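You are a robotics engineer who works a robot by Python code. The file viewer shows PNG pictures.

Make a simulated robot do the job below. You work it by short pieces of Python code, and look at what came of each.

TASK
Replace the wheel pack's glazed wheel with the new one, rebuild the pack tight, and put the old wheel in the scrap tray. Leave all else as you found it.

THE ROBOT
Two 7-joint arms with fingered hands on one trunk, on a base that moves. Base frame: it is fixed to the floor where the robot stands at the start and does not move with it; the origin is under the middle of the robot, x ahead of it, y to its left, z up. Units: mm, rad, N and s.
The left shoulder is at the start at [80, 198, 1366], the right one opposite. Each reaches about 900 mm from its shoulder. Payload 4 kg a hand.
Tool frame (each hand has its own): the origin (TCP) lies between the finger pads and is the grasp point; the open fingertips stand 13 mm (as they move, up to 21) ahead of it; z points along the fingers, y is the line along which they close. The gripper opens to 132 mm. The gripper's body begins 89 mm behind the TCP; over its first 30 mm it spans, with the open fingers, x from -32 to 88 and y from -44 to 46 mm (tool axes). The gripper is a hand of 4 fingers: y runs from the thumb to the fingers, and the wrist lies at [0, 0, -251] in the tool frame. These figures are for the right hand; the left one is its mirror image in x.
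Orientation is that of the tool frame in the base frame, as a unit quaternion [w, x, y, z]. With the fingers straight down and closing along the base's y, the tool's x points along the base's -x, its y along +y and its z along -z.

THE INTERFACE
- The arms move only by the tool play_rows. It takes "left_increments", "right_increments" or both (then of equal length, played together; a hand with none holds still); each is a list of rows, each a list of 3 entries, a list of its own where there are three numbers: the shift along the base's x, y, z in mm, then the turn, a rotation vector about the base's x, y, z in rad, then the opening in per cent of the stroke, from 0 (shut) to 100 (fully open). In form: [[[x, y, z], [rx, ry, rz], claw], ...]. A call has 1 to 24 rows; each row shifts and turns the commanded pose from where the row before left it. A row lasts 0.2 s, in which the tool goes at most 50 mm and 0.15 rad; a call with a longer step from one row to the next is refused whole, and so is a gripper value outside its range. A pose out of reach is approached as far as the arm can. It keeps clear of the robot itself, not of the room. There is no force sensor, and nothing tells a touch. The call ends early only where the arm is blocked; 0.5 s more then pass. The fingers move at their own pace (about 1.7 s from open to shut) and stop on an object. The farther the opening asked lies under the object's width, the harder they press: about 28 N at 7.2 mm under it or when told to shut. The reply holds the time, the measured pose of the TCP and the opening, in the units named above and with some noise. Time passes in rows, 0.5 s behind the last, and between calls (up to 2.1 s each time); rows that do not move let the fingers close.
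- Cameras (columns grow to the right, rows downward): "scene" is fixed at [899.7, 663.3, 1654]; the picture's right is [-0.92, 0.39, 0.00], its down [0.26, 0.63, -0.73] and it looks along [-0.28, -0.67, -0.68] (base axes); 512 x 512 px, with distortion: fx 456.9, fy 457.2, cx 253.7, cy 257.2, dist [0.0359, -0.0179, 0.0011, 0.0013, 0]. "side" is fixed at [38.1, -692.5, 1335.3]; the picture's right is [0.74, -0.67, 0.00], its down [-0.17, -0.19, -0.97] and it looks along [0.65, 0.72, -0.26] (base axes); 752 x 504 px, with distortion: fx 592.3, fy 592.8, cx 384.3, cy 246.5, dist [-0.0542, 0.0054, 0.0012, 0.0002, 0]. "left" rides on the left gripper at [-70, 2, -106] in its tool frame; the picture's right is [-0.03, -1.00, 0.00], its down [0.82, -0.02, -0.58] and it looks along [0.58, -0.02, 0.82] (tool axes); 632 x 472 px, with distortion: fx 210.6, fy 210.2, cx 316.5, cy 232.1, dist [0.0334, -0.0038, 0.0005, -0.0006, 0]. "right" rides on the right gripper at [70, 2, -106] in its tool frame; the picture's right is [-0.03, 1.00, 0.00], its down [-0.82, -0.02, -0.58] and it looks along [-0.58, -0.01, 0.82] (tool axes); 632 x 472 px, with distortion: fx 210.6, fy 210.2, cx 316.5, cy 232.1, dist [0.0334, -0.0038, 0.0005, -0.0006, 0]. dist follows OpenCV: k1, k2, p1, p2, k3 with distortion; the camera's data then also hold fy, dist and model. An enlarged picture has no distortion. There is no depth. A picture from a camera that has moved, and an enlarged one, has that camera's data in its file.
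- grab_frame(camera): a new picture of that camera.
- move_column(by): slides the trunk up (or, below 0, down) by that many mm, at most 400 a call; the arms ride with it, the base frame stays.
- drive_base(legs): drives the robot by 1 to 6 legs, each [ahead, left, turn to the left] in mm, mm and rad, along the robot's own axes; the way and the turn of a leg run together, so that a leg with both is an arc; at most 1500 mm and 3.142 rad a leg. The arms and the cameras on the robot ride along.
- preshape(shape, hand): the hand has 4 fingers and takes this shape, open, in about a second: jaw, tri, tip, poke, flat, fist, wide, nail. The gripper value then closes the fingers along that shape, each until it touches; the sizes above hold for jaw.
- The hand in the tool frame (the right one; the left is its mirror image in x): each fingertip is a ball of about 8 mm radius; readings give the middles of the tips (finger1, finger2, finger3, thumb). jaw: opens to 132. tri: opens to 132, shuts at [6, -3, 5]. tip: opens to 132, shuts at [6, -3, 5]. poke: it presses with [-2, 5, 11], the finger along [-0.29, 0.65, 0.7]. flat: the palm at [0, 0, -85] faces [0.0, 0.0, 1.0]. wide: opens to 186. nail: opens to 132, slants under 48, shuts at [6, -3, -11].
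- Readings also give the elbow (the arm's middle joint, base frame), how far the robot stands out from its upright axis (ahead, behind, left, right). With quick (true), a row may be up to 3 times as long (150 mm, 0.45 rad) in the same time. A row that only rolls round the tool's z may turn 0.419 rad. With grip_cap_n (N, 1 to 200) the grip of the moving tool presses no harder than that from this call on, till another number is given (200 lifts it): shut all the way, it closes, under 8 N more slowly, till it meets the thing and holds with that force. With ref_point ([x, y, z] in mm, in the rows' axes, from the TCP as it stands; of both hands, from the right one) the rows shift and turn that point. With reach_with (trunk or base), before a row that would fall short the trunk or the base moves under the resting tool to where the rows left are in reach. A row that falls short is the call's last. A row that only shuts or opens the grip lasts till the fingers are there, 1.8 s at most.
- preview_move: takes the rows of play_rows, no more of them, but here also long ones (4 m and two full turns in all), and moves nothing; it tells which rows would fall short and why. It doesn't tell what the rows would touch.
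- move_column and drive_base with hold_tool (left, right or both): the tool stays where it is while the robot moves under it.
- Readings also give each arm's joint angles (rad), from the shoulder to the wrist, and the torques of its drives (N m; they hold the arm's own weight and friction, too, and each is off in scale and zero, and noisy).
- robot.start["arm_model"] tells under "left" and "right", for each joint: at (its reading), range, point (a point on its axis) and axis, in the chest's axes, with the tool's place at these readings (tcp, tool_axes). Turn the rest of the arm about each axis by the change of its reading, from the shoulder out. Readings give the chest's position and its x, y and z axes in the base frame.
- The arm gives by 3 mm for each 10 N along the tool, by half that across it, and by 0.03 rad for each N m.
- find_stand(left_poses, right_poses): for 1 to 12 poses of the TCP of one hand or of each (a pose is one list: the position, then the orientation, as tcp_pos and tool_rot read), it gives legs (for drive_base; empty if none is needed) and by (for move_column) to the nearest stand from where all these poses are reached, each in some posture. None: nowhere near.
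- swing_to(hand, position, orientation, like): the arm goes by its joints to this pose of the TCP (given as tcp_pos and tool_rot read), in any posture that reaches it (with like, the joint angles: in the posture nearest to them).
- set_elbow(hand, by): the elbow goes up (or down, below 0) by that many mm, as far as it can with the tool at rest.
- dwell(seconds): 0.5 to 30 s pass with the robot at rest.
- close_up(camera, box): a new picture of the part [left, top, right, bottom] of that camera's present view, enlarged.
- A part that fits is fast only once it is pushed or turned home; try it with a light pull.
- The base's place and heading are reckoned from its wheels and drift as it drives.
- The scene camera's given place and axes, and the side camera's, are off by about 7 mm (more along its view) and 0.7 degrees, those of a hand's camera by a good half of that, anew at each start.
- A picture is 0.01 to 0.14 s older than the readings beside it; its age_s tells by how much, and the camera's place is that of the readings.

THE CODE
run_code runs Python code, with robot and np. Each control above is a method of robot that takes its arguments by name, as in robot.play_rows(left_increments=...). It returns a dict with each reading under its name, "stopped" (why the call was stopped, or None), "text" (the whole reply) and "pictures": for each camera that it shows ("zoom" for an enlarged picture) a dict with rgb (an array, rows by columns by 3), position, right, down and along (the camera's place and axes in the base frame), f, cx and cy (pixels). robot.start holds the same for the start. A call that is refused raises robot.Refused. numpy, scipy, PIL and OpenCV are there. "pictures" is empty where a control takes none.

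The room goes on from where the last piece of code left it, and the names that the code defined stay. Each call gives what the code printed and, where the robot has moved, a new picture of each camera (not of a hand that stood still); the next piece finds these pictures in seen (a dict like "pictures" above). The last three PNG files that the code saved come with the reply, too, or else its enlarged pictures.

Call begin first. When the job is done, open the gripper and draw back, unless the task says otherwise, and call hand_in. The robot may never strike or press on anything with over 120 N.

Request:
begin()

```text
The code runs in /workdir/runs/start0.
time_s: 0.0
left_tcp_pos: [370.8, 113.0, 986.6]
left_tool_rot: [0.0, 0.0, 1.0, 0.0]
left_grip_width: 131.7
left_shape: jaw
left_fingertips: [[-18.2, 74.0, 5.4], [18.0, 74.5, 5.4], [17.7, -74.1, 4.6], [-18.2, -74.2, 5.2]]
left_joint angles: [-0.279, -0.813, 1.485, 1.339, 1.998, 2.695, -2.435]
left_joint torques: [-0.02, 4.38, 11.19, 5.68, 0.05, -0.04, -0.04]
left_elbow: [88.1, 198.1, 1140.2]
right_tcp_pos: [346.8, -172.6, 986.5]
right_tool_rot: [-0.001, -0.001, 1.0, 0.0]
right_grip_width: 132.0
right_shape: jaw
right_fingertips: [[18.2, 73.9, 4.9], [-18.1, 73.3, 5.2], [-17.6, -74.0, 5.2], [18.3, -74.3, 5.1]]
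right_joint angles: [-0.091, -0.951, 1.463, 1.506, 1.979, 2.714, 0.499]
right_joint torques: [0.63, 2.47, 10.22, 7.17, 0.01, -0.09, -0.01]
right_elbow: [56.7, -198.4, 1139.3]
trunk travel left (down, up): [-775.0, 65.0]
robot x, y, heading: [3.3, 1.6, -0.003]
stands out: [466.0, 275.0, 299.0, 275.0]
chest position: [1.1, -0.4, 1366.8]
chest axes: [[1.0, 0.0, -0.0008], [0.0, 1.0, 0.0001], [0.0008, -0.0001, 1.0]]
at 0 s; pictures: scene, right, left, side
```

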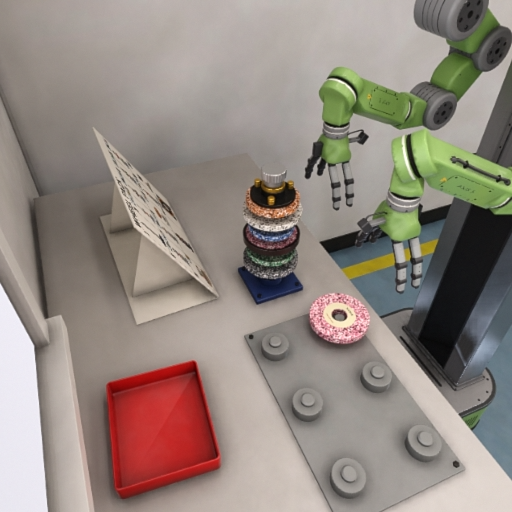

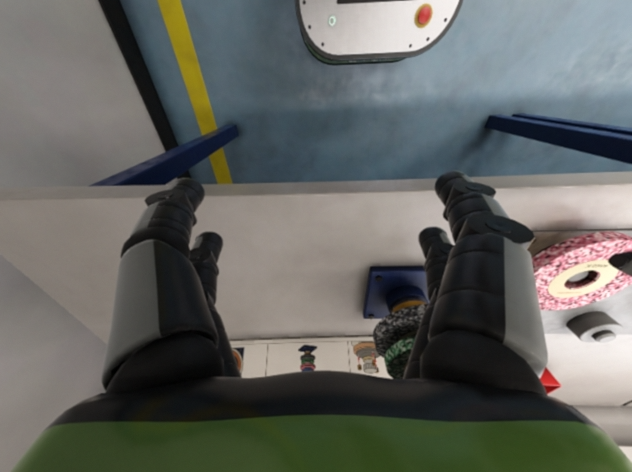

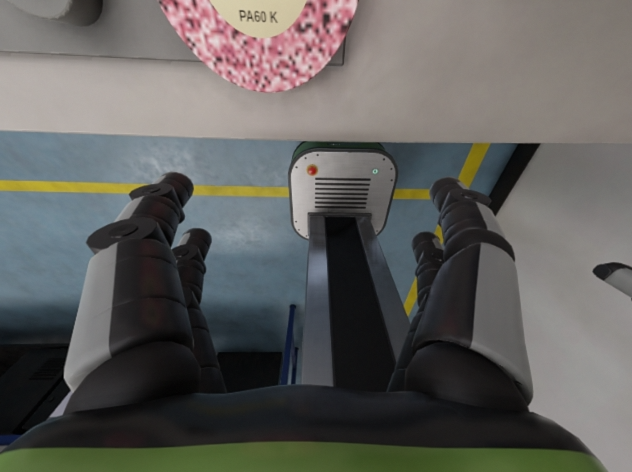

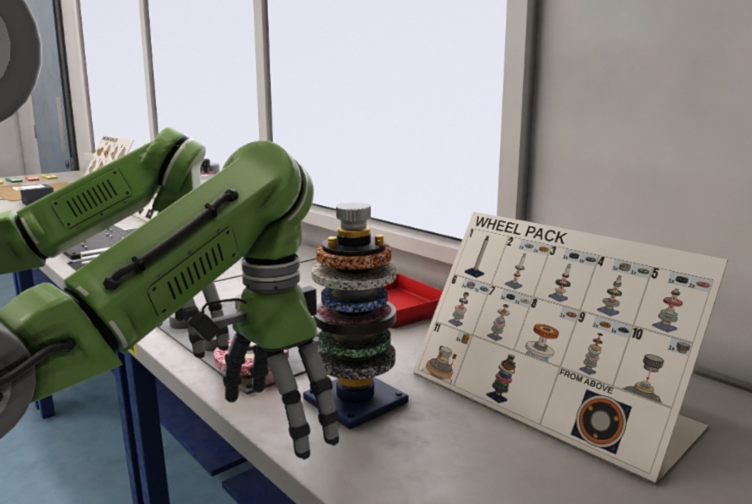

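```python
from PIL import Image
import cv2
def save(p,name):
    Image.fromarray(p['rgb']).save(name)
r=robot.close_up(camera='side',box=[410,200,740,490]); save(r['pictures']['zoom'],'a.png'); print(r['text'])
r=robot.close_up(camera='side',box=[270,190,440,440]); save(r['pictures']['zoom'],'b.png')
r=robot.close_up(camera='scene',box=[210,150,350,320]); save(r['pictures']['zoom'],'c.png')
print(robot.start.keys()); print(robot.start['arm_model'])
```

```text
1.69 times; it has an f, cx and cy of its own
dict_keys(['stopped', 'text', 'time_s', 'left_tcp_pos', 'left_tool_rot', 'left_grip_width', 'left_shape', 'left_fingertips', 'left_joint angles', 'left_joint torques', 'left_elbow', 'right_tcp_pos', 'right_tool_rot', 'right_grip_width', 'right_shape', 'right_fingertips', 'right_joint angles', 'right_joint torques', 'right_elbow', 'trunk travel left (down, up)', 'robot x, y, heading', 'stands out', 'chest position', 'chest axes', 'pictures', 'arm_model'])
{'left': {'at': [-0.27908, -0.81385, 1.48562, 1.33919, 1.99823, 2.69392, -2.43508], 'range': [[-1.8675, 1.8675], [-1.15192, 2.16421], [-0.45379, 1.65806], [0.03491, 2.56563], [-2.86234, 2.86234], [-2.86234, 2.86234], [-3.00197, 3.00197]], 'point': [[78.8, 197.7, 100.2], [78.9, 197.7, 0.2], [-38.4, 231.3, -115.2], [89.3, 194.7, -224.2], [189.0, 166.2, -215.0], [369.3, 114.5, -126.5], [369.4, 114.4, -196.5]], 'axis': [[-0.0008, 0.0001, 1.0], [-0.2754, -0.9613, -0.0001], [-0.2754, -0.9613, -0.0001], [-0.2754, -0.9613, -0.0001], [-0.8693, 0.2491, -0.4269], [-0.6594, 0.5623, 0.4991], [-0.0012, 0.0006, 1.0]], 'slides': [False, False, False, False, False, False, False], 'tcp': [369.6, 114.3, -377.8], 'tool_axes': [[-1.0, -0.0002, -0.0012], [-0.0002, 1.0, -0.0006], [0.0012, -0.0006, -1.0]]}, 'right': {'at': [-0.09093, -0.95138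, 1.46328, 1.50604, 1.97973, 2.71469, 0.50004], 'range': [[-1.8675, 1.8675], [-1.15192, 2.16421], [-0.45379, 1.65806], [0.03491, 2.56563], [-2.86234, 2.86234], [-2.86234, 2.86234], [-3.00197, 3.00197]], 'point': [[78.8, -197.4, 100.3], [78.9, -197.4, 0.2], [-57.2, -209.8, -97.4], [56.1, -199.5, -226.1], [159.3, -190.1, -216.2], [345.5, -173.1, -126.3], [345.6, -173.1, -196.3]], 'axis': [[0.0008, -0.0001, -1.0], [0.0907, -0.9959, 0.0002], [0.0907, -0.9959, 0.0002], [0.0907, -0.9959, 0.0002], [0.8976, 0.0819, 0.4332], [0.7605, 0.415, -0.4994], [0.0009, 0.0, -1.0]], 'slides': [False, False, False, False, False, False, False], 'tcp': [345.7, -173.1, -377.7], 'tool_axes': [[-1.0, 0.0002, -0.0009], [0.0002, 1.0, 0.0], [0.0009, 0.0, -1.0]]}}
at 0 s; pictures: a.png, b.png, c.png
```

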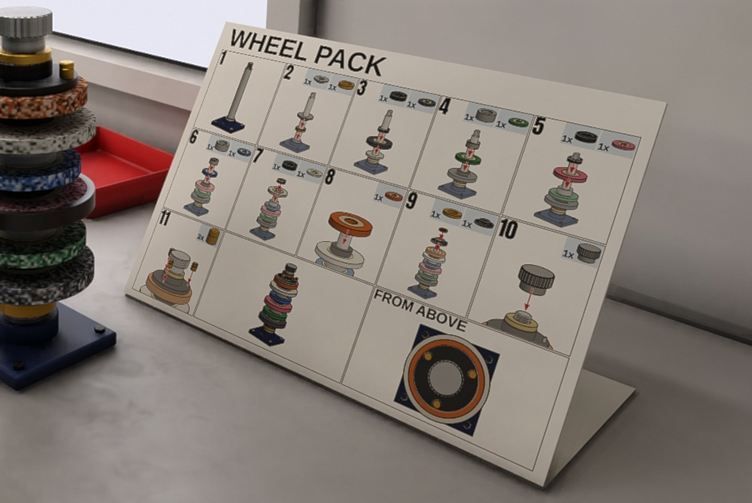

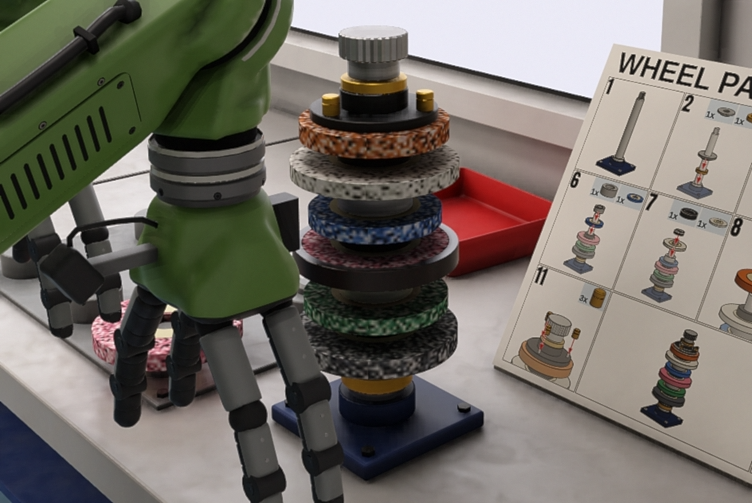

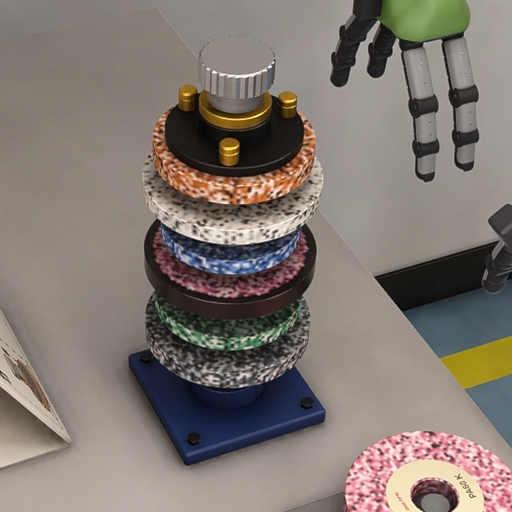

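```python
r=robot.close_up(camera='side',box=[455,225,595,320]); save(r['pictures']['zoom'],'a.png'); print(r['text'])
r=robot.close_up(camera='side',box=[575,250,725,350]); save(r['pictures']['zoom'],'b.png')
r=robot.close_up(camera='side',box=[420,270,570,370]); save(r['pictures']['zoom'],'c.png')
```

```text
5.27 times; it has an f, cx and cy of its own
at 0 s; pictures: a.png, b.png, c.png
```

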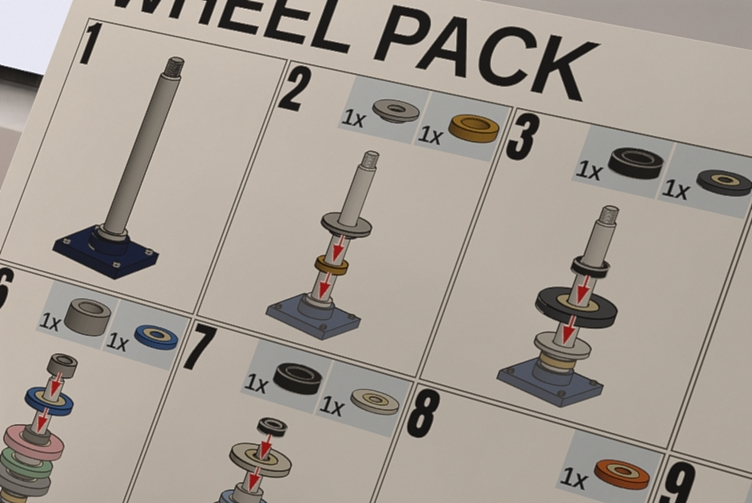

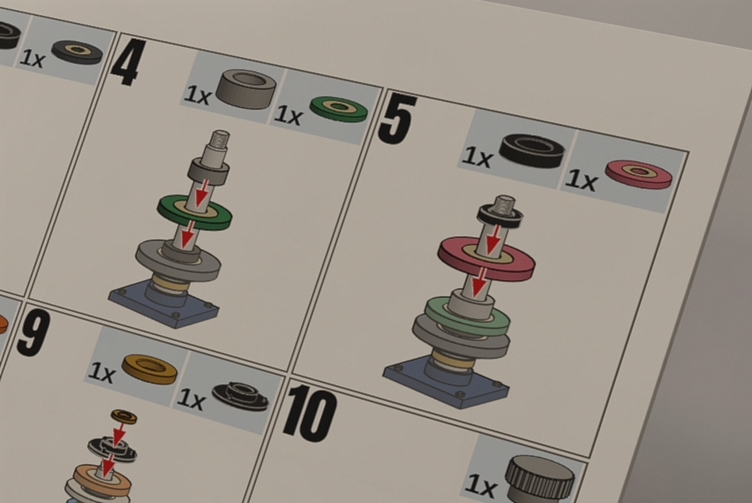

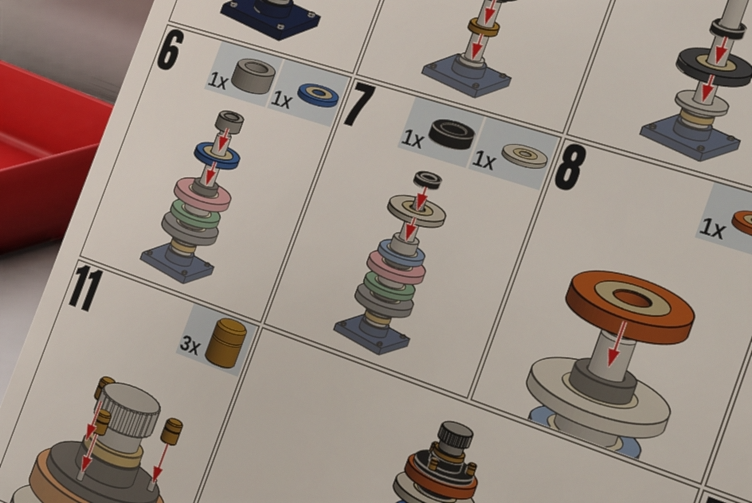

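```python
r=robot.close_up(camera='side',box=[555,305,705,405]); save(r['pictures']['zoom'],'a.png'); print(r['text'])
r=robot.close_up(camera='side',box=[410,315,560,415]); save(r['pictures']['zoom'],'b.png')
r=robot.close_up(camera='side',box=[530,365,680,465]); save(r['pictures']['zoom'],'c.png')
```

```text
4.84 times; it has an f, cx and cy of its own
at 0 s; pictures: a.png, b.png, c.png
```

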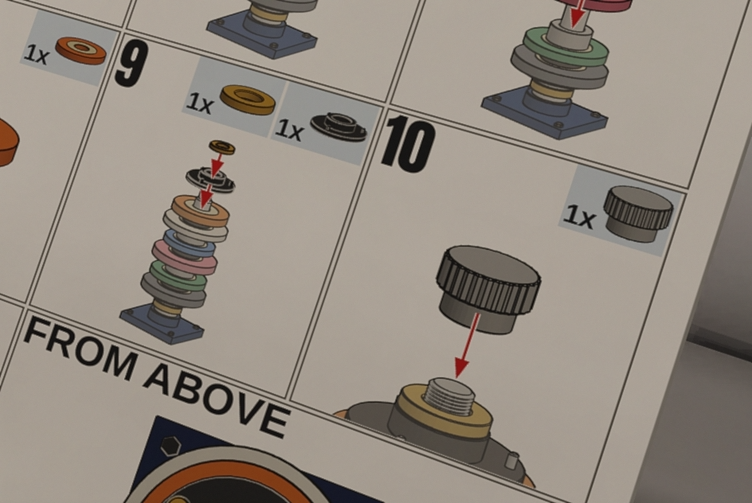

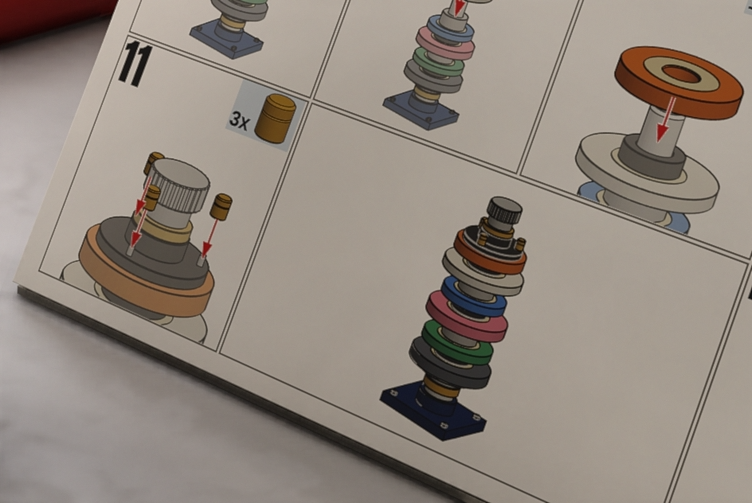

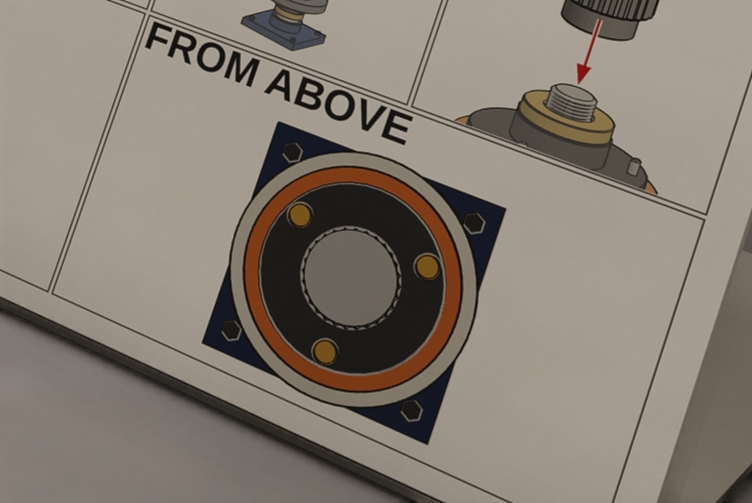

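```python
r=robot.close_up(camera='side',box=[292,195,417,280]); save(r['pictures']['zoom'],'a.png'); print(r['text'])
r=robot.close_up(camera='side',box=[292,270,417,355]); save(r['pictures']['zoom'],'b.png')
r=robot.close_up(camera='scene',box=[240,280,472,512]); save(r['pictures']['zoom'],'c.png')
```

```text
5.92 times; it has an f, cx and cy of its own
at 0 s; pictures: a.png, b.png, c.png
```

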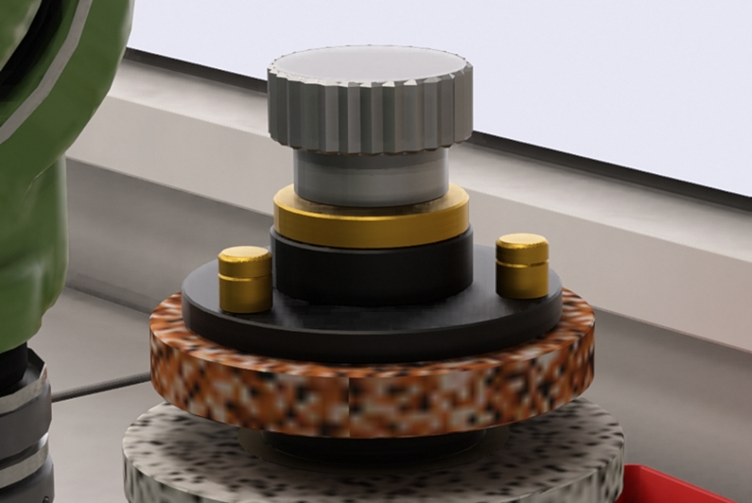

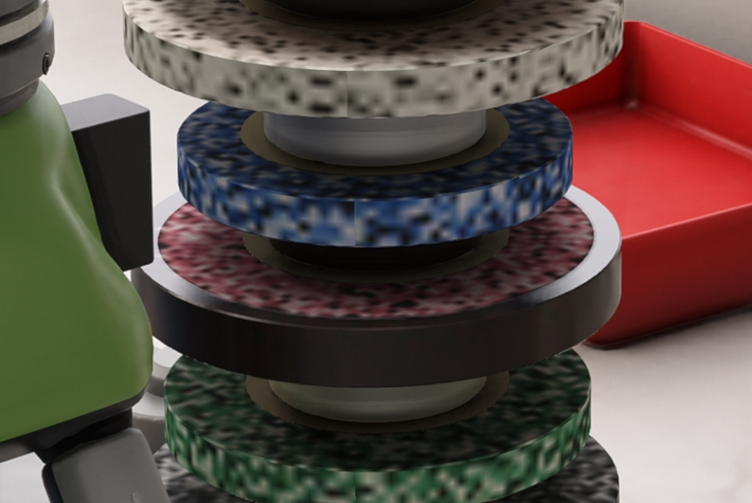

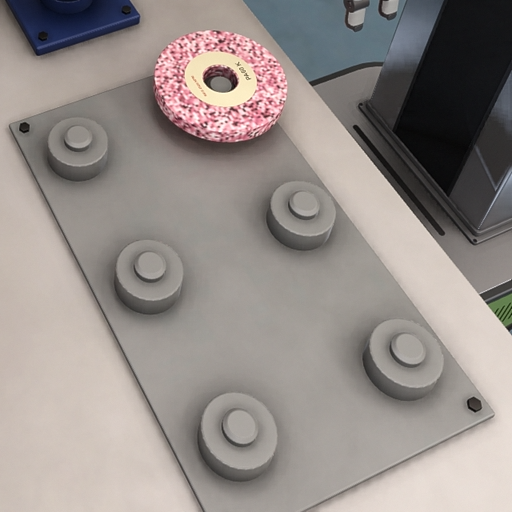

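```python
from scipy.spatial.transform import Rotation as Rot
for k,p in robot.start['pictures'].items():
    print(k,{a:(b if a!='rgb' else b.shape) for a,b in p.items()})
def ray(p,u,v):
    K=np.array([[p['f'],0,p['cx']],[0,p.get('fy',p['f']),p['cy']],[0,0,1.]])
    d=p.get('dist',None)
    if d is not None:
        xy=cv2.undistortPointsIter(np.array([[[u,v]]],float),K,np.array(d,float),None,None,(3,50,1e-9))[0,0]
    else: xy=np.array([(u-K[0,2])/K[0,0],(v-K[1,2])/K[1,1]])
    w=np.array(p['right'])*xy[0]+np.array(p['down'])*xy[1]+np.array(p['along'])
    return np.array(p['position'],float),w/np.linalg.norm(w)
def proj(p,X):
    X=np.atleast_2d(np.array(X,float))-np.array(p['position'])
    c=np.stack([X@np.array(p['right']),X@np.array(p['down']),X@np.array(p['along'])],1)
    x=c[:,0]/c[:,2];y=c[:,1]/c[:,2]
    d=p.get('dist',None)
    if d is not None:
        k1,k2,p1,p2,k3=d; r2=x*x+y*y; s=1+k1*r2+k2*r2*r2+k3*r2**3
        x,y=x*s+2*p1*x*y+p2*(r2+2*x*x),y*s+p1*(r2+2*y*y)+2*p2*x*y
    return np.stack([x*p['f']+p['cx'],y*p.get('fy',p['f'])+p['cy']],1)
def tri(*rs):
    A=np.zeros((3,3));b=np.zeros(3)
    for o,d in rs:
        M=np.eye(3)-np.outer(d,d);A+=M;b+=M@o
    X=np.linalg.solve(A,b)
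    return X,[round(float(np.linalg.norm(np.cross(X-o,d))),2) for o,d in rs]
def onz(p,u,v,z):
    o,d=ray(p,u,v); return o+d*(z-o[2])/d[2]
def zoom(cam,box,name=None):
    p=robot.close_up(camera=cam,box=[float(x) for x in box])['pictures']['zoom']
    if name: save(p,name)
    return p
np.set_printoptions(precision=2,suppress=True,linewidth=150)
zs=zoom('side',[292,195,417,280]); zs2=zoom('side',[270,190,440,440]); zc=zoom('scene',[210,150,350,320]); zp=zoom('scene',[240,280,472,512])
print({a:(b if a!='rgb' else b.shape) for a,b in zs.items()})
print('nut top',tri(ray(zs,370,64),ray(zc,237,57)))
print('bolt',tri(ray(zs2,464,407),ray(zc,194,438)))
print('bolt2',tri(ray(zs2,367,451),ray(zc,146,356)))
print('corner',tri(ray(zs2,483,412),ray(zc,184,459)))
```

```text
scene {'position': array([ 899.7,  663.3, 1654. ]), 'right': array([-0.9217,  0.3878,  0.    ]), 'down': array([ 0.2643,  0.6281, -0.7319]), 'along': array([-0.2839, -0.6746, -0.6814]), 'f': 456.9, 'cx': 253.7, 'cy': 257.2, 'fy': 457.2, 'dist': array([ 0.0359, -0.0179,  0.0011,  0.0013,  0.    ]), 'model': 'radial', 'age_s': 0.048, 'rgb': (512, 512, 3)}
right {'position': array([ 277.1, -171.5, 1093.8]), 'right': array([2.470e-02, 9.997e-01, 4.000e-04]), 'down': array([ 0.8158, -0.0204,  0.578 ]), 'along': array([ 0.5778, -0.014 , -0.8161]), 'f': 210.6, 'cx': 316.5, 'cy': 232.1, 'fy': 210.2, 'dist': array([ 0.0334, -0.0038,  0.0005, -0.0006,  0.    ]), 'model': 'radial', 'age_s': 0.054, 'rgb': (472, 632, 3)}
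left {'position': array([ 441.1,  116.4, 1093.9]), 'right': array([ 0.0248, -0.9997,  0.001 ]), 'down': array([-0.8157, -0.0197,  0.5782]), 'along': array([-0.578 , -0.0152, -0.8159]), 'f': 210.6, 'cx': 316.5, 'cy': 232.1, 'fy': 210.2, 'dist': array([ 0.0334, -0.0038,  0.0005, -0.0006,  0.    ]), 'model': 'radial', 'age_s': 0.021, 'rgb': (472, 632, 3)}
side {'position': array([  38.1, -692.5, 1335.3]), 'right': array([ 0.7414, -0.671 ,  0.    ]), 'down': array([-0.1747, -0.1931, -0.9655]), 'along': array([ 0.6479,  0.7158, -0.2604]), 'f': 592.3, 'cx': 384.3, 'cy': 246.5, 'fy': 592.8, 'dist': array([-0.0542,  0.0054,  0.0012,  0.0002,  0.    ]), 'model': 'radial', 'age_s': 0.041, 'rgb': (504, 752, 3)}
{'position': array([  38.1, -692.5, 1335.3]), 'right': array([ 0.74, -0.67,  0.  ]), 'down': array([-0.17, -0.19, -0.97]), 'along': array([ 0.65,  0.72, -0.26]), 'f': 3503.9, 'cx': 552.7, 'cy': 305.0, 'age_s': 0.041, 'rgb': (503, 752, 3)}
nut top (array([ 565.05,  -39.1 , 1168.96]), [3.49, 3.49])
bolt (array([622.53, -36.67, 840.72]), [31.42, 31.42])
bolt2 (array([576.7 , -74.31, 854.47]), [38.07, 38.07])
corner (array([638.06, -34.88, 827.84]), [37.54, 37.54])
at 0 s; pictures: 015_zoom.png, 016_zoom.png, 017_zoom.png
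```

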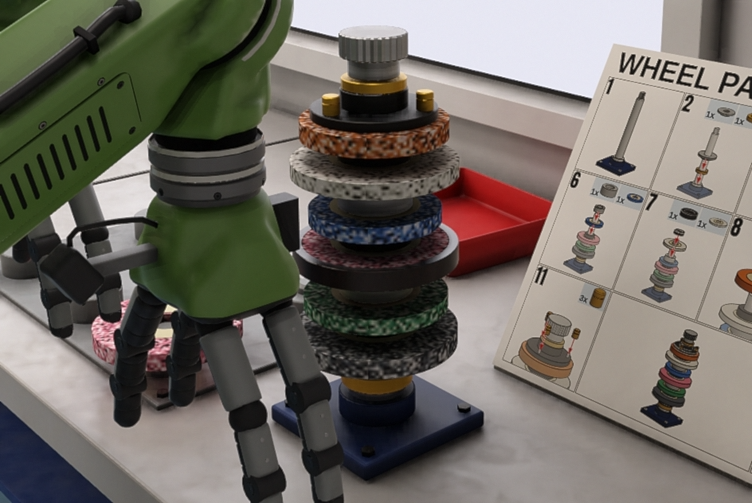

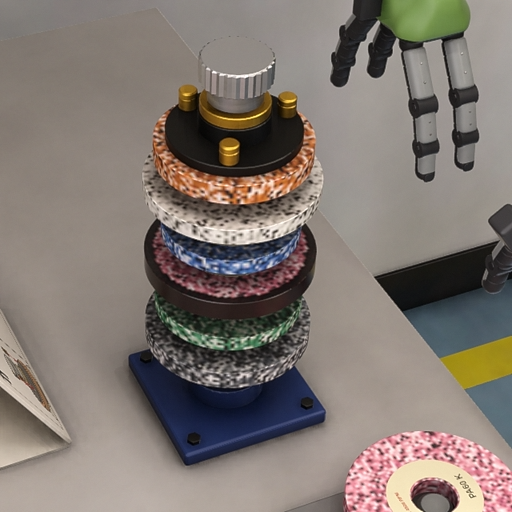

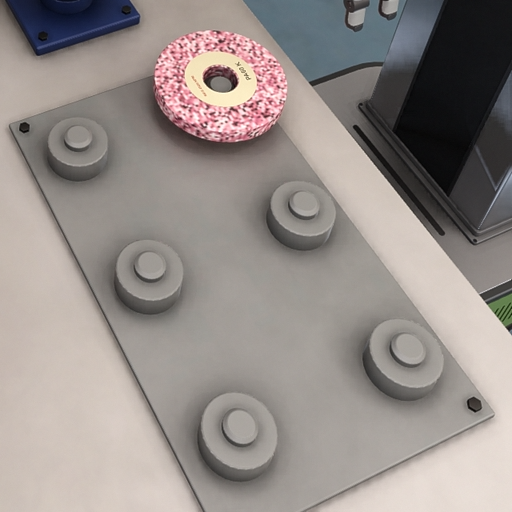

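```python
print('bolt',tri(ray(zs2,464,407),ray(zc,146,356)))
print('corner',tri(ray(zs2,483,412),ray(zc,129,356)))
print('corner',tri(ray(zs2,272,404),ray(zc,325,409)))
S=robot.start['pictures']['scene']; SD=robot.start['pictures']['side']
for nm,uv in dict(b1=(194,438),b2=(146,356),b3=(307,403)).items(): print(nm,onz(zc,*uv,868))
for nm,uv in dict(new=(221,84),p1=(79,136),p2=(151,265),p3=(239,426),p4=(304,204),p5=(408,348)).items(): print(nm,onz(zp,*uv,890))
for uv in [(195,362),(107,384),(117,492),(220,460)]: print('tray',onz(S,*uv,890))
for uv in [(217,297),(137,325),(99,217)]: print('board',onz(S,*uv,855))
# widths from side
ax=np.array([565,-39.])
def side_meas(p,ul,ur,v):
    # horizontal width and height at the axis distance
    out=[]
    for u in (ul,ur):
        o,d=ray(p,u,v)
        n=ax-o[:2]; L=np.linalg.norm(n); n/=L
        t=L/(d[:2]@n); out.append(o+d*t)
    return round(float(np.linalg.norm(out[0][:2]-out[1][:2])),1), (out[0]+out[1])/2
zs3=zoom('side',[292,270,417,355])
for nm,p,a in [('nut top',zs,(267,473,66)),('nut head bot',zs,(268,473,133)),('nut neck bot',zs,(295,449,188)),('washer top',zs,(274,469,196)),('washer bot',zs,(274,469,224)),('hub bot',zs,(273,473,277)),('flange top',zs,(182,562,283)),('flange bot',zs,(182,562,308)),('orange top',zs,(149,595,316)),('orange bot',zs,(151,595,371)),('white top',zs,(122,624,447)),('white top',zs3,(122,624,5)),('white bot',zs3,(124,623,48)),('gray bot',zs3,(265,486,130)),('blue top',zs3,(177,573,136)),('blue bot',zs3,(179,572,178)),('pink top',zs3,(131,621,236)),('pink bot',zs3,(133,620,296)),('gray2 bot',zs3,(270,487,382)),('green top',zs3,(165,591,390))]:
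    print(nm,side_meas(p,*a))
```

```text
bolt (array([613.82, -86.56, 871.57]), [2.49, 2.49])
corner (array([624.97, -96.37, 867.05]), [2.55, 2.55])
corner (array([507.  ,  21.56, 869.95]), [2.9, 2.9])
b1 [610.39   9.88 868.  ]
b2 [610.78 -87.98 868.  ]
b3 [513.68  10.31 868.  ]
new [485.   152.75 890.  ]
p1 [637.39 155.54 890.  ]
p2 [637.51 297.65 890.  ]
p3 [638.9  438.32 890.  ]
p4 [487.51 297.35 890.  ]
p5 [486.78 438.12 890.  ]
tray [804.91 140.48 890.  ]
tray [971.89 122.25 890.  ]
tray [989.36 321.85 890.  ]
tray [823.7  338.52 890.  ]
board [699.28 -34.93 855.  ]
board [889.65 -25.41 855.  ]
board [ 905.1  -451.04  855.  ]
nut top (50.1, array([ 567.72,  -41.19, 1169.44]))
nut head bot (50.1, array([ 567.64,  -41.13, 1152.77]))
nut neck bot (37.8, array([ 567.77,  -41.23, 1138.96]))
washer top (47.8, array([ 567.66,  -41.15, 1136.95]))
washer bot (48.0, array([ 567.59,  -41.09, 1129.87]))
hub bot (49.4, array([ 567.74,  -41.21, 1116.37]))
flange top (93.9, array([ 567.61,  -41.11, 1114.84]))
flange bot (94.0, array([ 567.55,  -41.05, 1108.44]))
orange top (110.4, array([ 567.57,  -41.07, 1106.38]))
orange bot (110.4, array([ 567.62,  -41.11, 1092.18]))
white top (125.6, array([ 567.46,  -40.98, 1072.36]))
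white top (125.7, array([ 567.44,  -40.97, 1071.88]))
white bot (125.4, array([ 567.42,  -40.95, 1060.55]))
gray bot (55.9, array([ 567.42,  -40.95, 1038.72]))
blue top (100.2, array([ 567.4 ,  -40.93, 1037.11]))
blue bot (99.8, array([ 567.38,  -40.92, 1025.81]))
pink top (125.0, array([ 567.39,  -40.93, 1010.09]))
pink bot (124.8, array([567.33, -40.87, 993.67]))
gray2 bot (56.0, array([567.32, -40.87, 969.85]))
green top (110.0, array([567.32, -40.87, 967.62]))
at 0 s; pictures: 018_zoom.png
```

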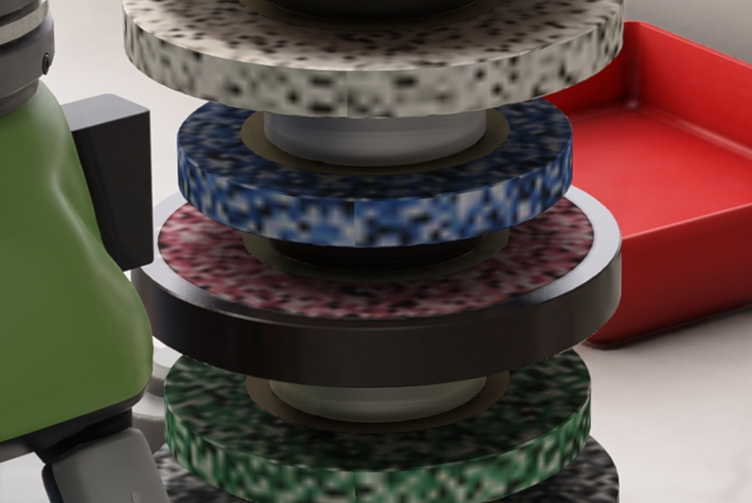

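```python
last=dict(robot.start)
def upd(r):
    global last
    for k,v in r.items():
        if k not in('pictures',): last[k]=v
    if r.get('stopped'): print('STOPPED:',r['stopped'])
    return r
def q2R(q): return Rot.from_quat([q[1],q[2],q[3],q[0]])
def R2q(R):
    x,y,z,w=R.as_quat(); return [float(w),float(x),float(y),float(z)]
def meas(h): return np.array(last[h+'_tcp_pos'],float),q2R(last[h+'_tool_rot'])
DOWN=q2R([0,0,1,0])
def ori(yaw=0,tilt=0,roll=0):
    # fingers down, rolled about vertical by roll, then tilted so that the fingers point toward heading yaw (deg)
    return Rot.from_euler('z',yaw,degrees=True)*Rot.from_euler('y',-tilt,degrees=True)*Rot.from_euler('z',roll,degrees=True)*DOWN
cmd={h:[*meas(h),100.] for h in('left','right')}
def mkrows(h,p=None,R=None,g=None,step=30,rstep=0.12,n=None,frm=None):
    p0,R0,g0=frm or cmd[h]
    p=p0 if p is None else np.array(p,float); R=R0 if R is None else R; g=g0 if g is None else g
    dp=p-p0; rv=(R*R0.inv()).as_rotvec()
    n=n or max(1,int(np.ceil(max(np.linalg.norm(dp)/step,np.linalg.norm(rv)/rstep)-1e-9)))
    return [[(dp/n).tolist(),(rv/n).tolist(),float(g)] for _ in range(n)],[p,R,g]
def show(h):
    p,R=meas(h); e=(R*cmd[h][1].inv()).as_rotvec()
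    print(h,'pos',p,'err',p-cmd[h][0],'roterr(deg)',np.degrees(e),'w',last[h+'_grip_width'],'q',last[h+'_joint angles'])
def play(h,rows,**kw):
    r=None
    for i in range(0,len(rows),24):
        ch=rows[i:i+24]
        r=upd(robot.play_rows(**{h+'_increments':ch},**kw))
        if r.get('stopped'):
            print(r['text'][:600]); cmd[h]=[*meas(h),ch[-1][2]]; return r
        for row in ch:
            cmd[h]=[cmd[h][0]+np.array(row[0]),Rot.from_rotvec(row[1])*cmd[h][1],row[2]]
    return r
def move(h,p=None,R=None,g=None,step=30,rstep=0.12,n=None,quiet=False,**kw):
    rows,_=mkrows(h,p,R,g,step,rstep,n)
    r=play(h,rows,**kw)
    if not quiet: show(h)
    return r
def grip(h,g,**kw):
    r=play(h,[[[0,0,0],[0,0,0],float(g)]],**kw)
    print(h,'w',last[h+'_grip_width'],'tips',last[h+'_fingertips']); return r
def prev(h,*poses):
    frm=cmd[h];rows=[]
    for p,R in poses:
        rr,frm=mkrows(h,p,R,None,n=1,frm=frm); rows+=rr
    return robot.preview_move(**{h+'_increments':rows})['text']
def montage(ims,name,cols=3,w=500):
    ims=[cv2.resize(i,(w,int(i.shape[0]*w/i.shape[1])),interpolation=cv2.INTER_AREA) for i in ims]
    H=max(i.shape[0] for i in ims); rows=(len(ims)+cols-1)//cols
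    M=np.zeros((rows*H,cols*w,3),np.uint8)
    for k,i in enumerate(ims): M[(k//cols)*H:(k//cols)*H+i.shape[0],(k%cols)*w:(k%cols+1)*w]=i
    Image.fromarray(M).save(name)
def zoomat(cam,X,half,name=None,P=None):
    P=P or {'side':SD,'scene':S}.get(cam) or robot.grab_frame(camera=cam)['pictures'][cam]
    u,v=proj(P,X)[0]; H,W=P['rgb'].shape[:2]
    d=(np.array(X)-P['position'])@P['along']; hv=half*P['f']/d; hu=hv*W/H
    u=min(max(u,hu),W-hu); v=min(max(v,hv),H-hv)
    return zoom(cam,[max(0,u-hu),max(0,v-hv),min(W,u+hu),min(H,v+hv)],name)
PR=robot.start['pictures']['right']
print('edge',onz(PR,316,188,855),onz(PR,100,195,855))
r=upd(robot.move_column(by=60)); print(r['text'])
cmd={h:[*meas(h),100.] for h in('left','right')}
print(prev('right',([350,-300,1150],ori(60)),([565,-200,1240],ori(0)),([565,-39,1240],ori(0)),([565,-39,1160],ori(0))))
print(prev('left',([400,150,1150],ori(0)),([565,120,1240],ori(0)),([565,-39,1240],ori(0)),([565,-39,1160],ori(0))))
```

```text
edge [ 380.75 -174.58  855.  ] [ 384.84 -433.98  855.  ]
time_s: 1.3
left_tcp_pos: [371.7, 114.8, 1046.7]
left_tool_rot: [-0.001, 0.0, 1.0, 0.0]
left_grip_width: 131.7
left_shape: jaw
left_fingertips: [[-18.2, 74.0, 5.4], [18.0, 74.5, 5.4], [17.7, -74.1, 4.6], [-18.2, -74.2, 5.2]]
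left_joint angles: [-0.278, -0.827, 1.513, 1.321, 2.009, 2.681, -2.426]
left_joint torques: [-0.08, 3.68, 11.42, 5.66, -0.04, 0.03, -0.05]
left_elbow: [88.5, 196.2, 1199.4]
right_tcp_pos: [347.2, -173.7, 1045.9]
right_tool_rot: [-0.002, -0.001, 1.0, 0.0]
right_grip_width: 132.0
right_shape: jaw
right_fingertips: [[18.2, 73.9, 4.9], [-18.1, 73.3, 5.2], [-17.6, -74.0, 5.2], [18.3, -74.3, 5.1]]
right_joint angles: [-0.089, -0.962, 1.484, 1.496, 1.981, 2.714, 0.499]
right_joint torques: [0.25, 2.28, 10.6, 7.13, -0.07, 0.01, -0.03]
right_elbow: [54.4, -200.3, 1201.8]
trunk travel left (down, up): [-835.0, 5.0]
robot x, y, heading: [3.3, 1.6, -0.003]
stands out: [467.0, 275.0, 299.0, 275.0]
chest position: [2.7, -0.2, 1423.0]
chest axes: [[1.0, 0.0, -0.001], [0.0, 1.0, 0.0001], [0.001, -0.0001, 1.0]]
right hand would fall short: row 1, 2, 3, 4 (row 1: joint 3, 6 at its end (1 is at the shoulder); short by 100.0 mm and 0.628 rad; another posture of the arm reaches the last pose; with reach_with the robot looks for a place from which the rows are in reach)
right fingertips at the last pose, as now bent (base frame): [[547.0, 36.0, 1156.0], [583.0, 35.0, 1157.0], [582.0, -113.0, 1157.0], [546.0, -112.0, 1156.0]]
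left hand would fall short: row 1, 2, 3, 4 (row 1: joint 3, 6 at its end (1 is at the shoulder); short by 69.0 mm and 0.0 rad; another posture of the arm reaches the last pose; with reach_with the robot looks for a place from which the rows are in reach)
left fingertips at the last pose, as now bent (base frame): [[582.0, 34.0, 1156.0], [546.0, 34.0, 1156.0], [546.0, -114.0, 1156.0], [582.0, -114.0, 1156.0]]
at 1 s; pictures: scene, right, left, side
```

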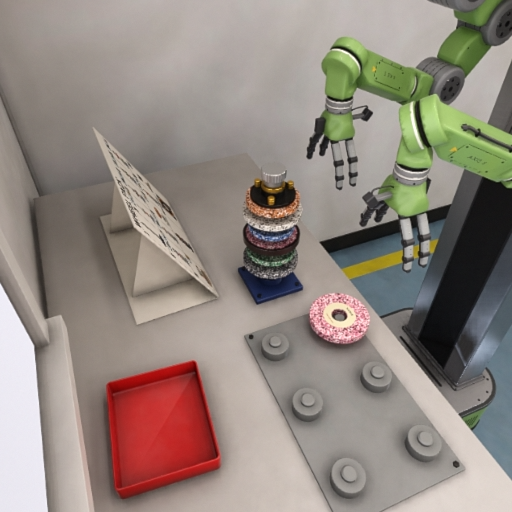

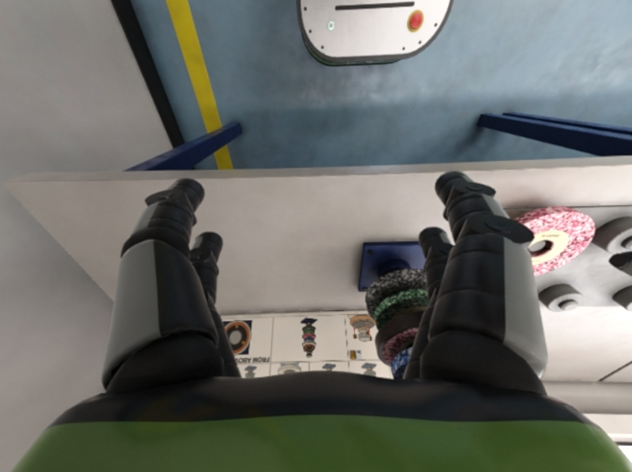

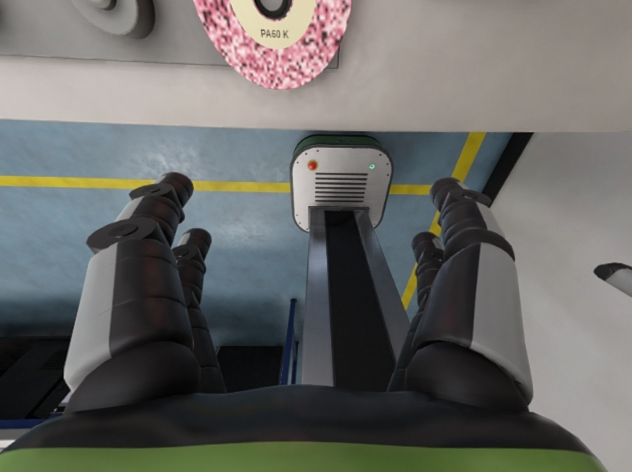

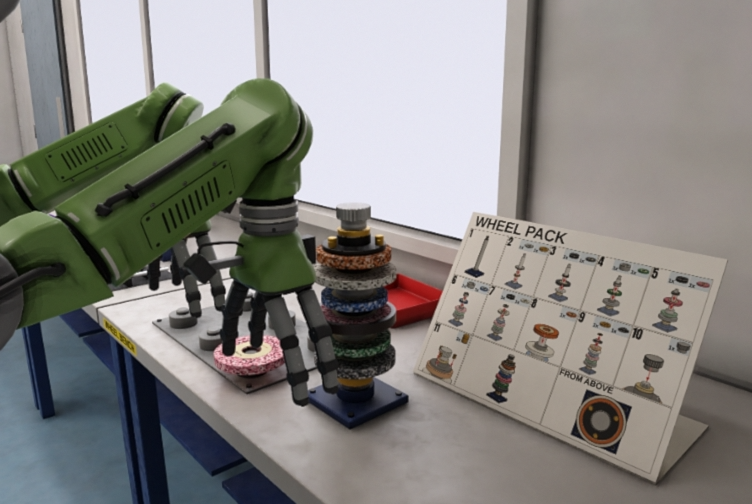

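```python
move('right',[350,-260,1040],ori(0,0,54))
ims=[]
for g in (100,80,45,30):
    grip('right',g)
    ims.append(zoomat('side',[350,-260,1090],110)['rgb'])
for sh in ('wide',):
    upd(robot.preshape(shape=sh,hand='right')); cmd['right'][2]=100
    for g in (100,68):
        grip('right',g)
        ims.append(zoomat('side',[350,-260,1090],110)['rgb'])
montage(ims,'a.png',3,560)
ims=[]
for sh in ('tri','tip','nail'):
    upd(robot.preshape(shape=sh,hand='right')); print(sh)
    for g in (90,40):
        grip('right',g)
        ims.append(zoomat('side',[350,-260,1090],110)['rgb'])
montage(ims,'b.png',2,600)
```

```text
right pos [ 349.5 -224.5 1043.2] err [-0.5 35.5  3.2] roterr(deg) [ -0.1   -0.05 -21.48] w 132.0 q [0.099, -1.011, 1.552, 1.45, 2.046, 2.637, -0.19]
right w 132.0 tips [[18.2, 73.9, 4.9], [-18.1, 73.3, 5.2], [-17.6, -74.0, 5.2], [18.3, -74.3, 5.1]]
right w 103.7 tips [[17.6, 59.8, 4.9], [-18.4, 59.8, 5.1], [-18.0, -60.2, 4.8], [17.6, -60.9, 5.3]]
right w 56.4 tips [[18.3, 36.3, 6.6], [-18.0, 36.4, 5.9], [-18.8, -36.4, 6.6], [17.5, -37.0, 5.4]]
right w 38.8 tips [[18.2, 27.1, 4.7], [-17.7, 27.3, 5.3], [-18.5, -26.7, 4.5], [17.9, -26.5, 4.6]]
right w 185.5 tips [[17.8, 102.4, -12.8], [-17.5, 102.8, -12.9], [-17.5, -102.1, -12.3], [18.7, -101.3, -13.7]]
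right w 123.3 tips [[18.4, 71.6, 5.2], [-17.8, 71.2, 5.4], [-18.1, -70.4, 6.3], [18.3, -70.9, 6.3]]
tri
right w 111.4 tips [[17.4, 64.9, 5.6], [-17.1, 64.2, 6.2], [-17.2, -65.3, 5.1], [17.8, -67.3, 5.8]]
right w 51.7 tips [[18.6, 33.9, 5.2], [-17.4, 34.0, 4.4], [-18.7, -32.8, 5.0], [17.5, -35.5, 5.2]]
tip
right w 111.4 tips [[18.1, 66.2, 5.8], [-17.8, 65.5, 6.0], [-18.4, -66.1, 5.4], [17.8, -67.3, 4.8]]
right w 48.9 tips [[17.9, 30.4, 5.0], [-17.8, 29.9, 4.5], [-18.1, -29.9, 4.0], [18.1, -33.2, 4.8]]
nail
right w 110.8 tips [[18.8, 66.2, 5.3], [-18.1, 65.8, 4.9], [-19.3, -65.7, 4.4], [18.5, -66.9, 4.7]]
right w 52.0 tips [[18.7, 34.6, -8.4], [-18.5, 33.9, -8.0], [-18.0, -34.5, -7.7], [18.3, -34.2, -6.5]]
at 25 s; pictures: scene, right, side, a.png, b.png
```

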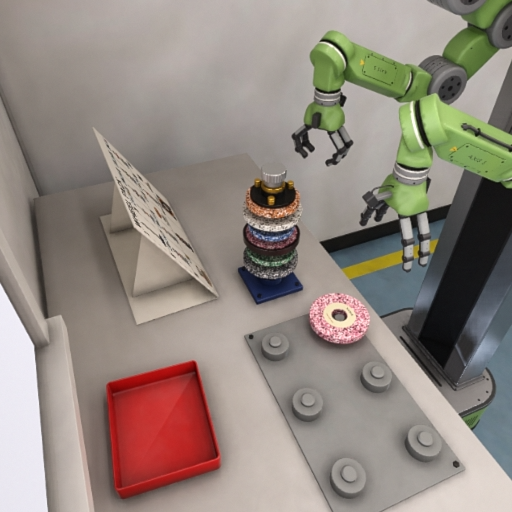

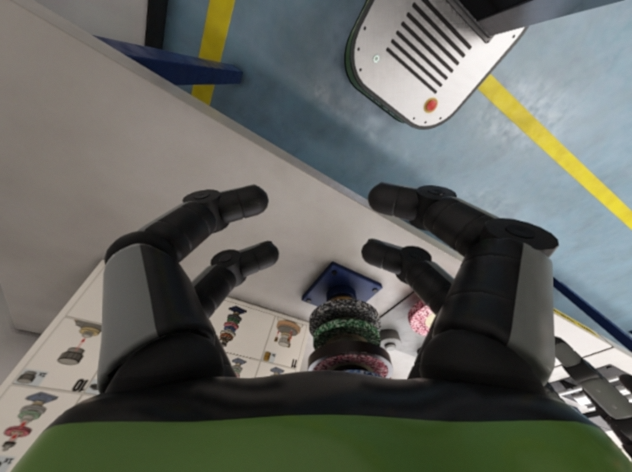

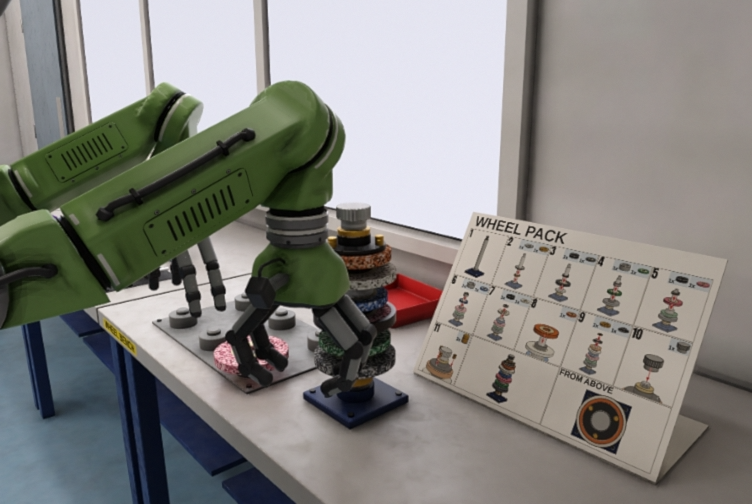

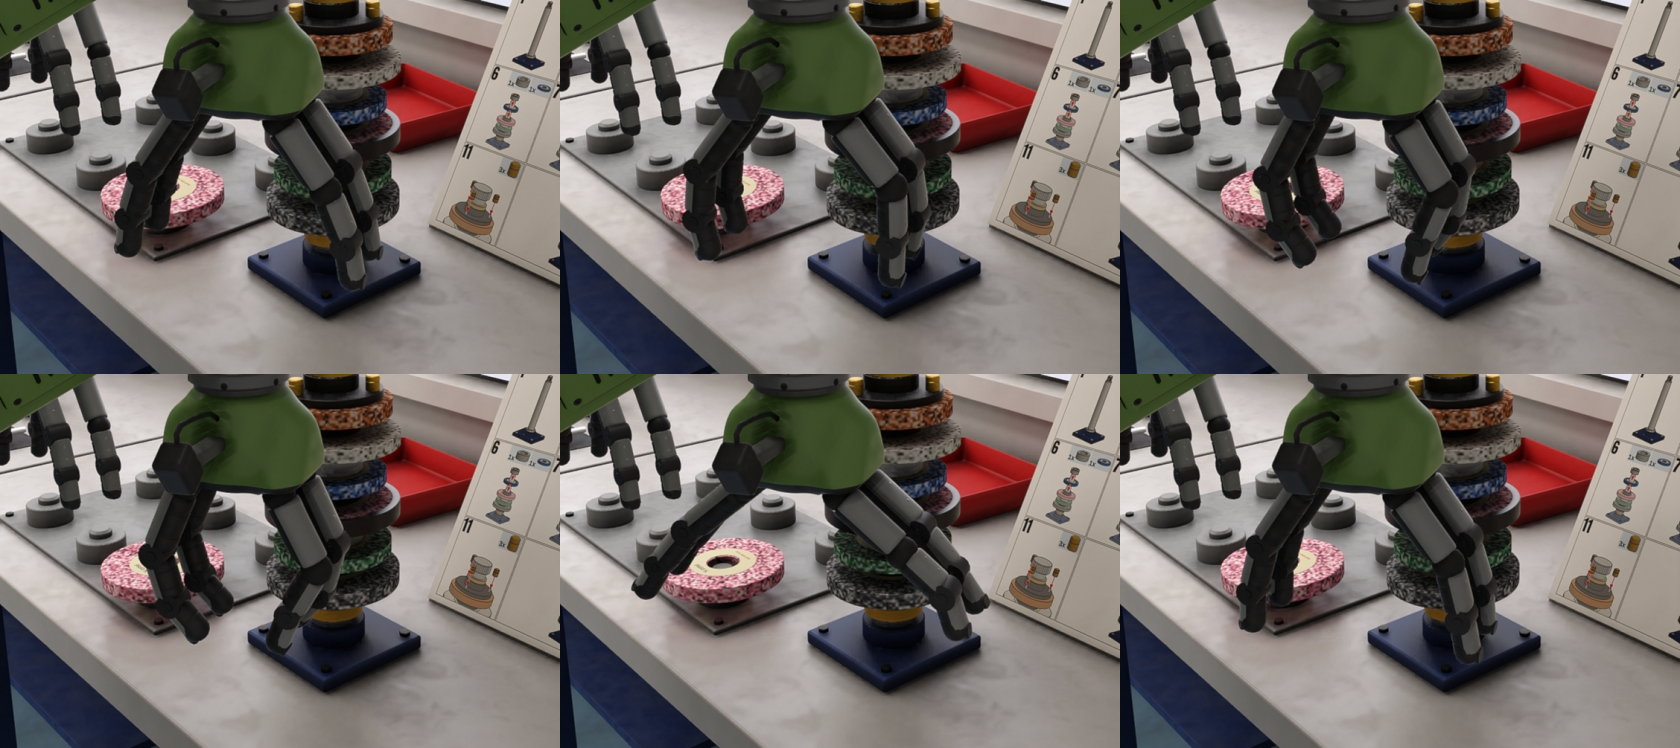

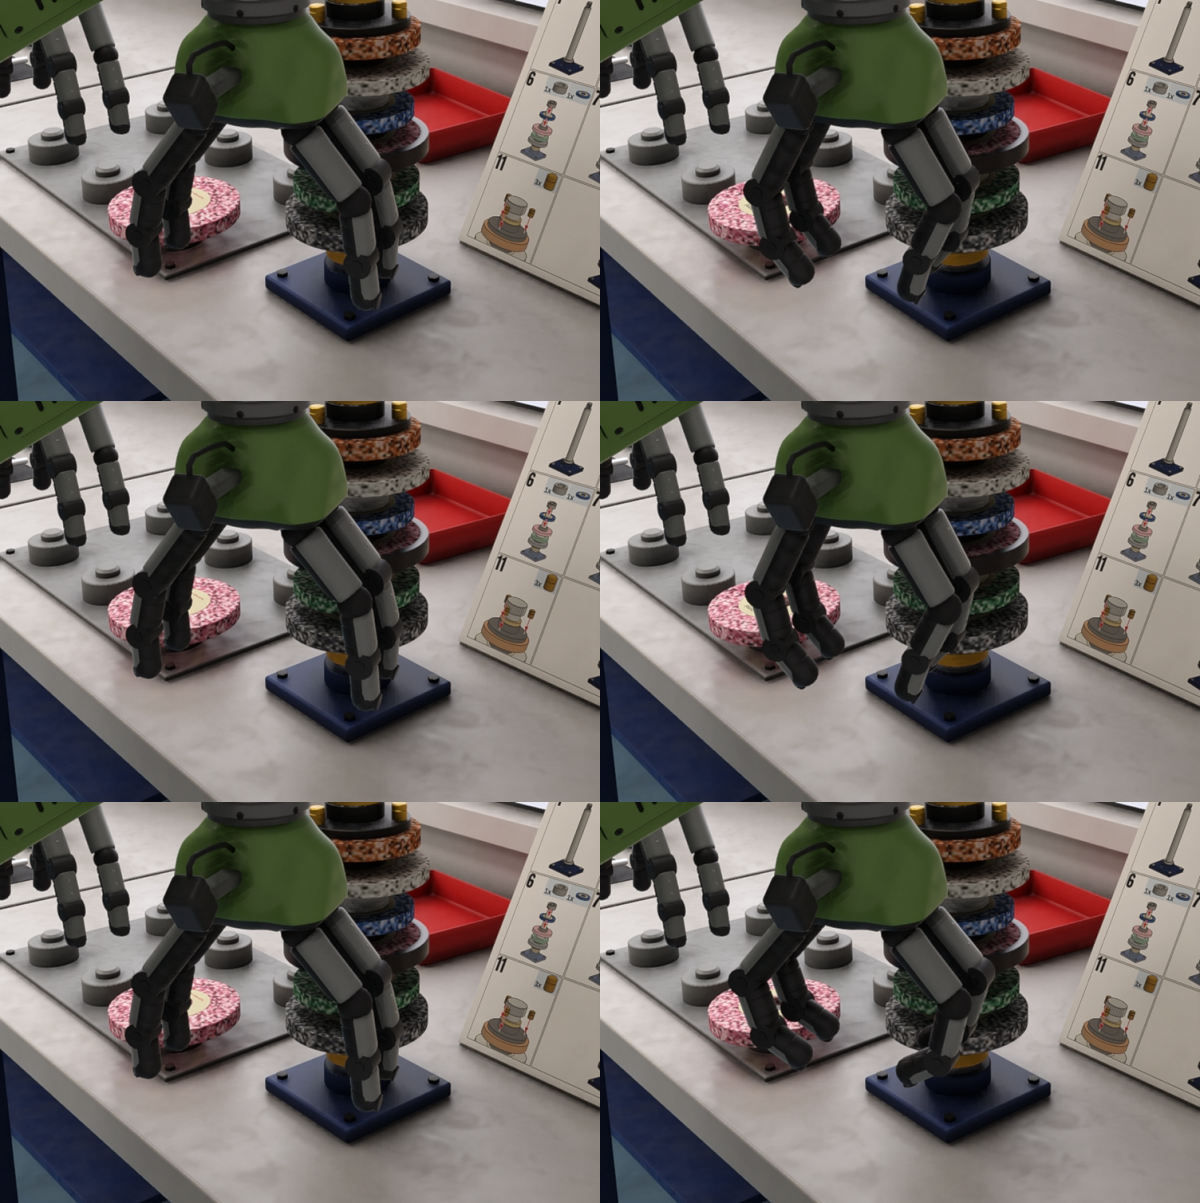

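```python
upd(robot.preshape(shape='jaw',hand='right')); 
cmd['right']=[*meas('right'),100.]
AM=robot.start['arm_model']
def chest():
    return np.array(last['chest position'],float),np.array(last['chest axes'],float).T
def fk(h,q,full=False,ch=None):
    m=AM[h]; R=np.eye(3); t=np.zeros(3); pts=[]; axs=[]
    for i in range(7):
        a=np.array(m['axis'][i]); a=a/np.linalg.norm(a); p=np.array(m['point'][i])
        pts.append(R@p+t); axs.append(R@a)
        Ri=Rot.from_rotvec(a*(q[i]-m['at'][i])).as_matrix()
        t=t+R@(p-Ri@p); R=R@Ri
    c,C=ch or chest()
    P=C@(R@np.array(m['tcp'])+t)+c; O=C@R@np.array(m['tool_axes']).T
    if full: return P,O,[C@p+c for p in pts],[C@a for a in axs]
    return P,O
for h in('left','right'):
    P,O=fk(h,last[h+'_joint angles']); print(P,meas(h)[0],np.degrees((Rot.from_matrix(O)*meas(h)[1].inv()).as_rotvec()))
from scipy.optimize import least_squares
def ik(h,p,R,q0=None,w=0.02,ch=None):
    lim=np.array(AM[h]['range']); q0=np.array(q0 if q0 is not None else last[h+'_joint angles'])
    def f(q):
        P,O=fk(h,q,ch=ch); return np.r_[(P-p)/10,(Rot.from_matrix(O)*R.inv()).as_rotvec()*30,w*(q-q0)]
    s=least_squares(f,np.clip(q0,lim[:,0]+.021,lim[:,1]-.021),bounds=(lim[:,0]+.02,lim[:,1]-.02))
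    e=f(s.x); return s.x,round(float(np.linalg.norm(e[:3])*10),1),round(float(np.degrees(np.linalg.norm(e[3:6])/30)),1)
for h in('left','right'):
  for z in (1000,1100,1160,1200,1240,1280):
    print(h,z,ik(h,[565,-39,z],ori(0)))
```

```text
[ 369.46  113.86 1046.74] [ 370.6  113.9 1047.3] [-0.04  0.11  0.08]
[ 347.21 -224.52 1044.33] [ 349.5 -224.4 1043.3] [-0.04 -0.05 -0.06]
left 1000 (array([-0.45,  0.42,  0.68,  0.69,  2.34,  2.24, -1.92]), 0.0, 0.0)
left 1100 (array([-0.45,  0.46,  0.86,  0.66,  2.05,  2.63, -2.2 ]), 0.0, 0.0)
left 1160 (array([-0.45,  0.52,  1.02,  0.52,  1.89,  2.82, -2.37]), 0.0, 0.0)
left 1200 (array([-0.45,  0.58,  1.14,  0.33,  1.86,  2.84, -2.4 ]), 0.0, 0.0)
left 1240 (array([-0.45,  0.69,  1.23,  0.14,  1.86,  2.84, -2.4 ]), 0.0, 0.0)
left 1280 (array([-0.45,  0.8 ,  1.23,  0.05,  1.86,  2.84, -2.4 ]), 8.2, 1.4)
right 1000 (array([-0.32,  0.28,  0.73,  0.85,  2.25,  2.37,  1.  ]), 0.0, 0.0)
right 1100 (array([-0.32,  0.32,  0.93,  0.81,  1.86,  2.84,  0.61]), 0.0, 0.0)
right 1160 (array([-0.32,  0.34,  1.25,  0.46,  1.86,  2.84,  0.61]), 0.0, 0.0)
right 1200 (array([-0.32,  0.42,  1.39,  0.24,  1.86,  2.84,  0.61]), 0.0, 0.0)
right 1240 (array([-0.32,  0.54,  1.46,  0.05,  1.86,  2.84,  0.61]), 1.2, 0.3)
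right 1280 (array([-0.32,  0.59,  1.47,  0.05,  1.86,  2.84,  0.61]), 15.7, 3.5)
at 26 s; pictures: scene, right, side
```

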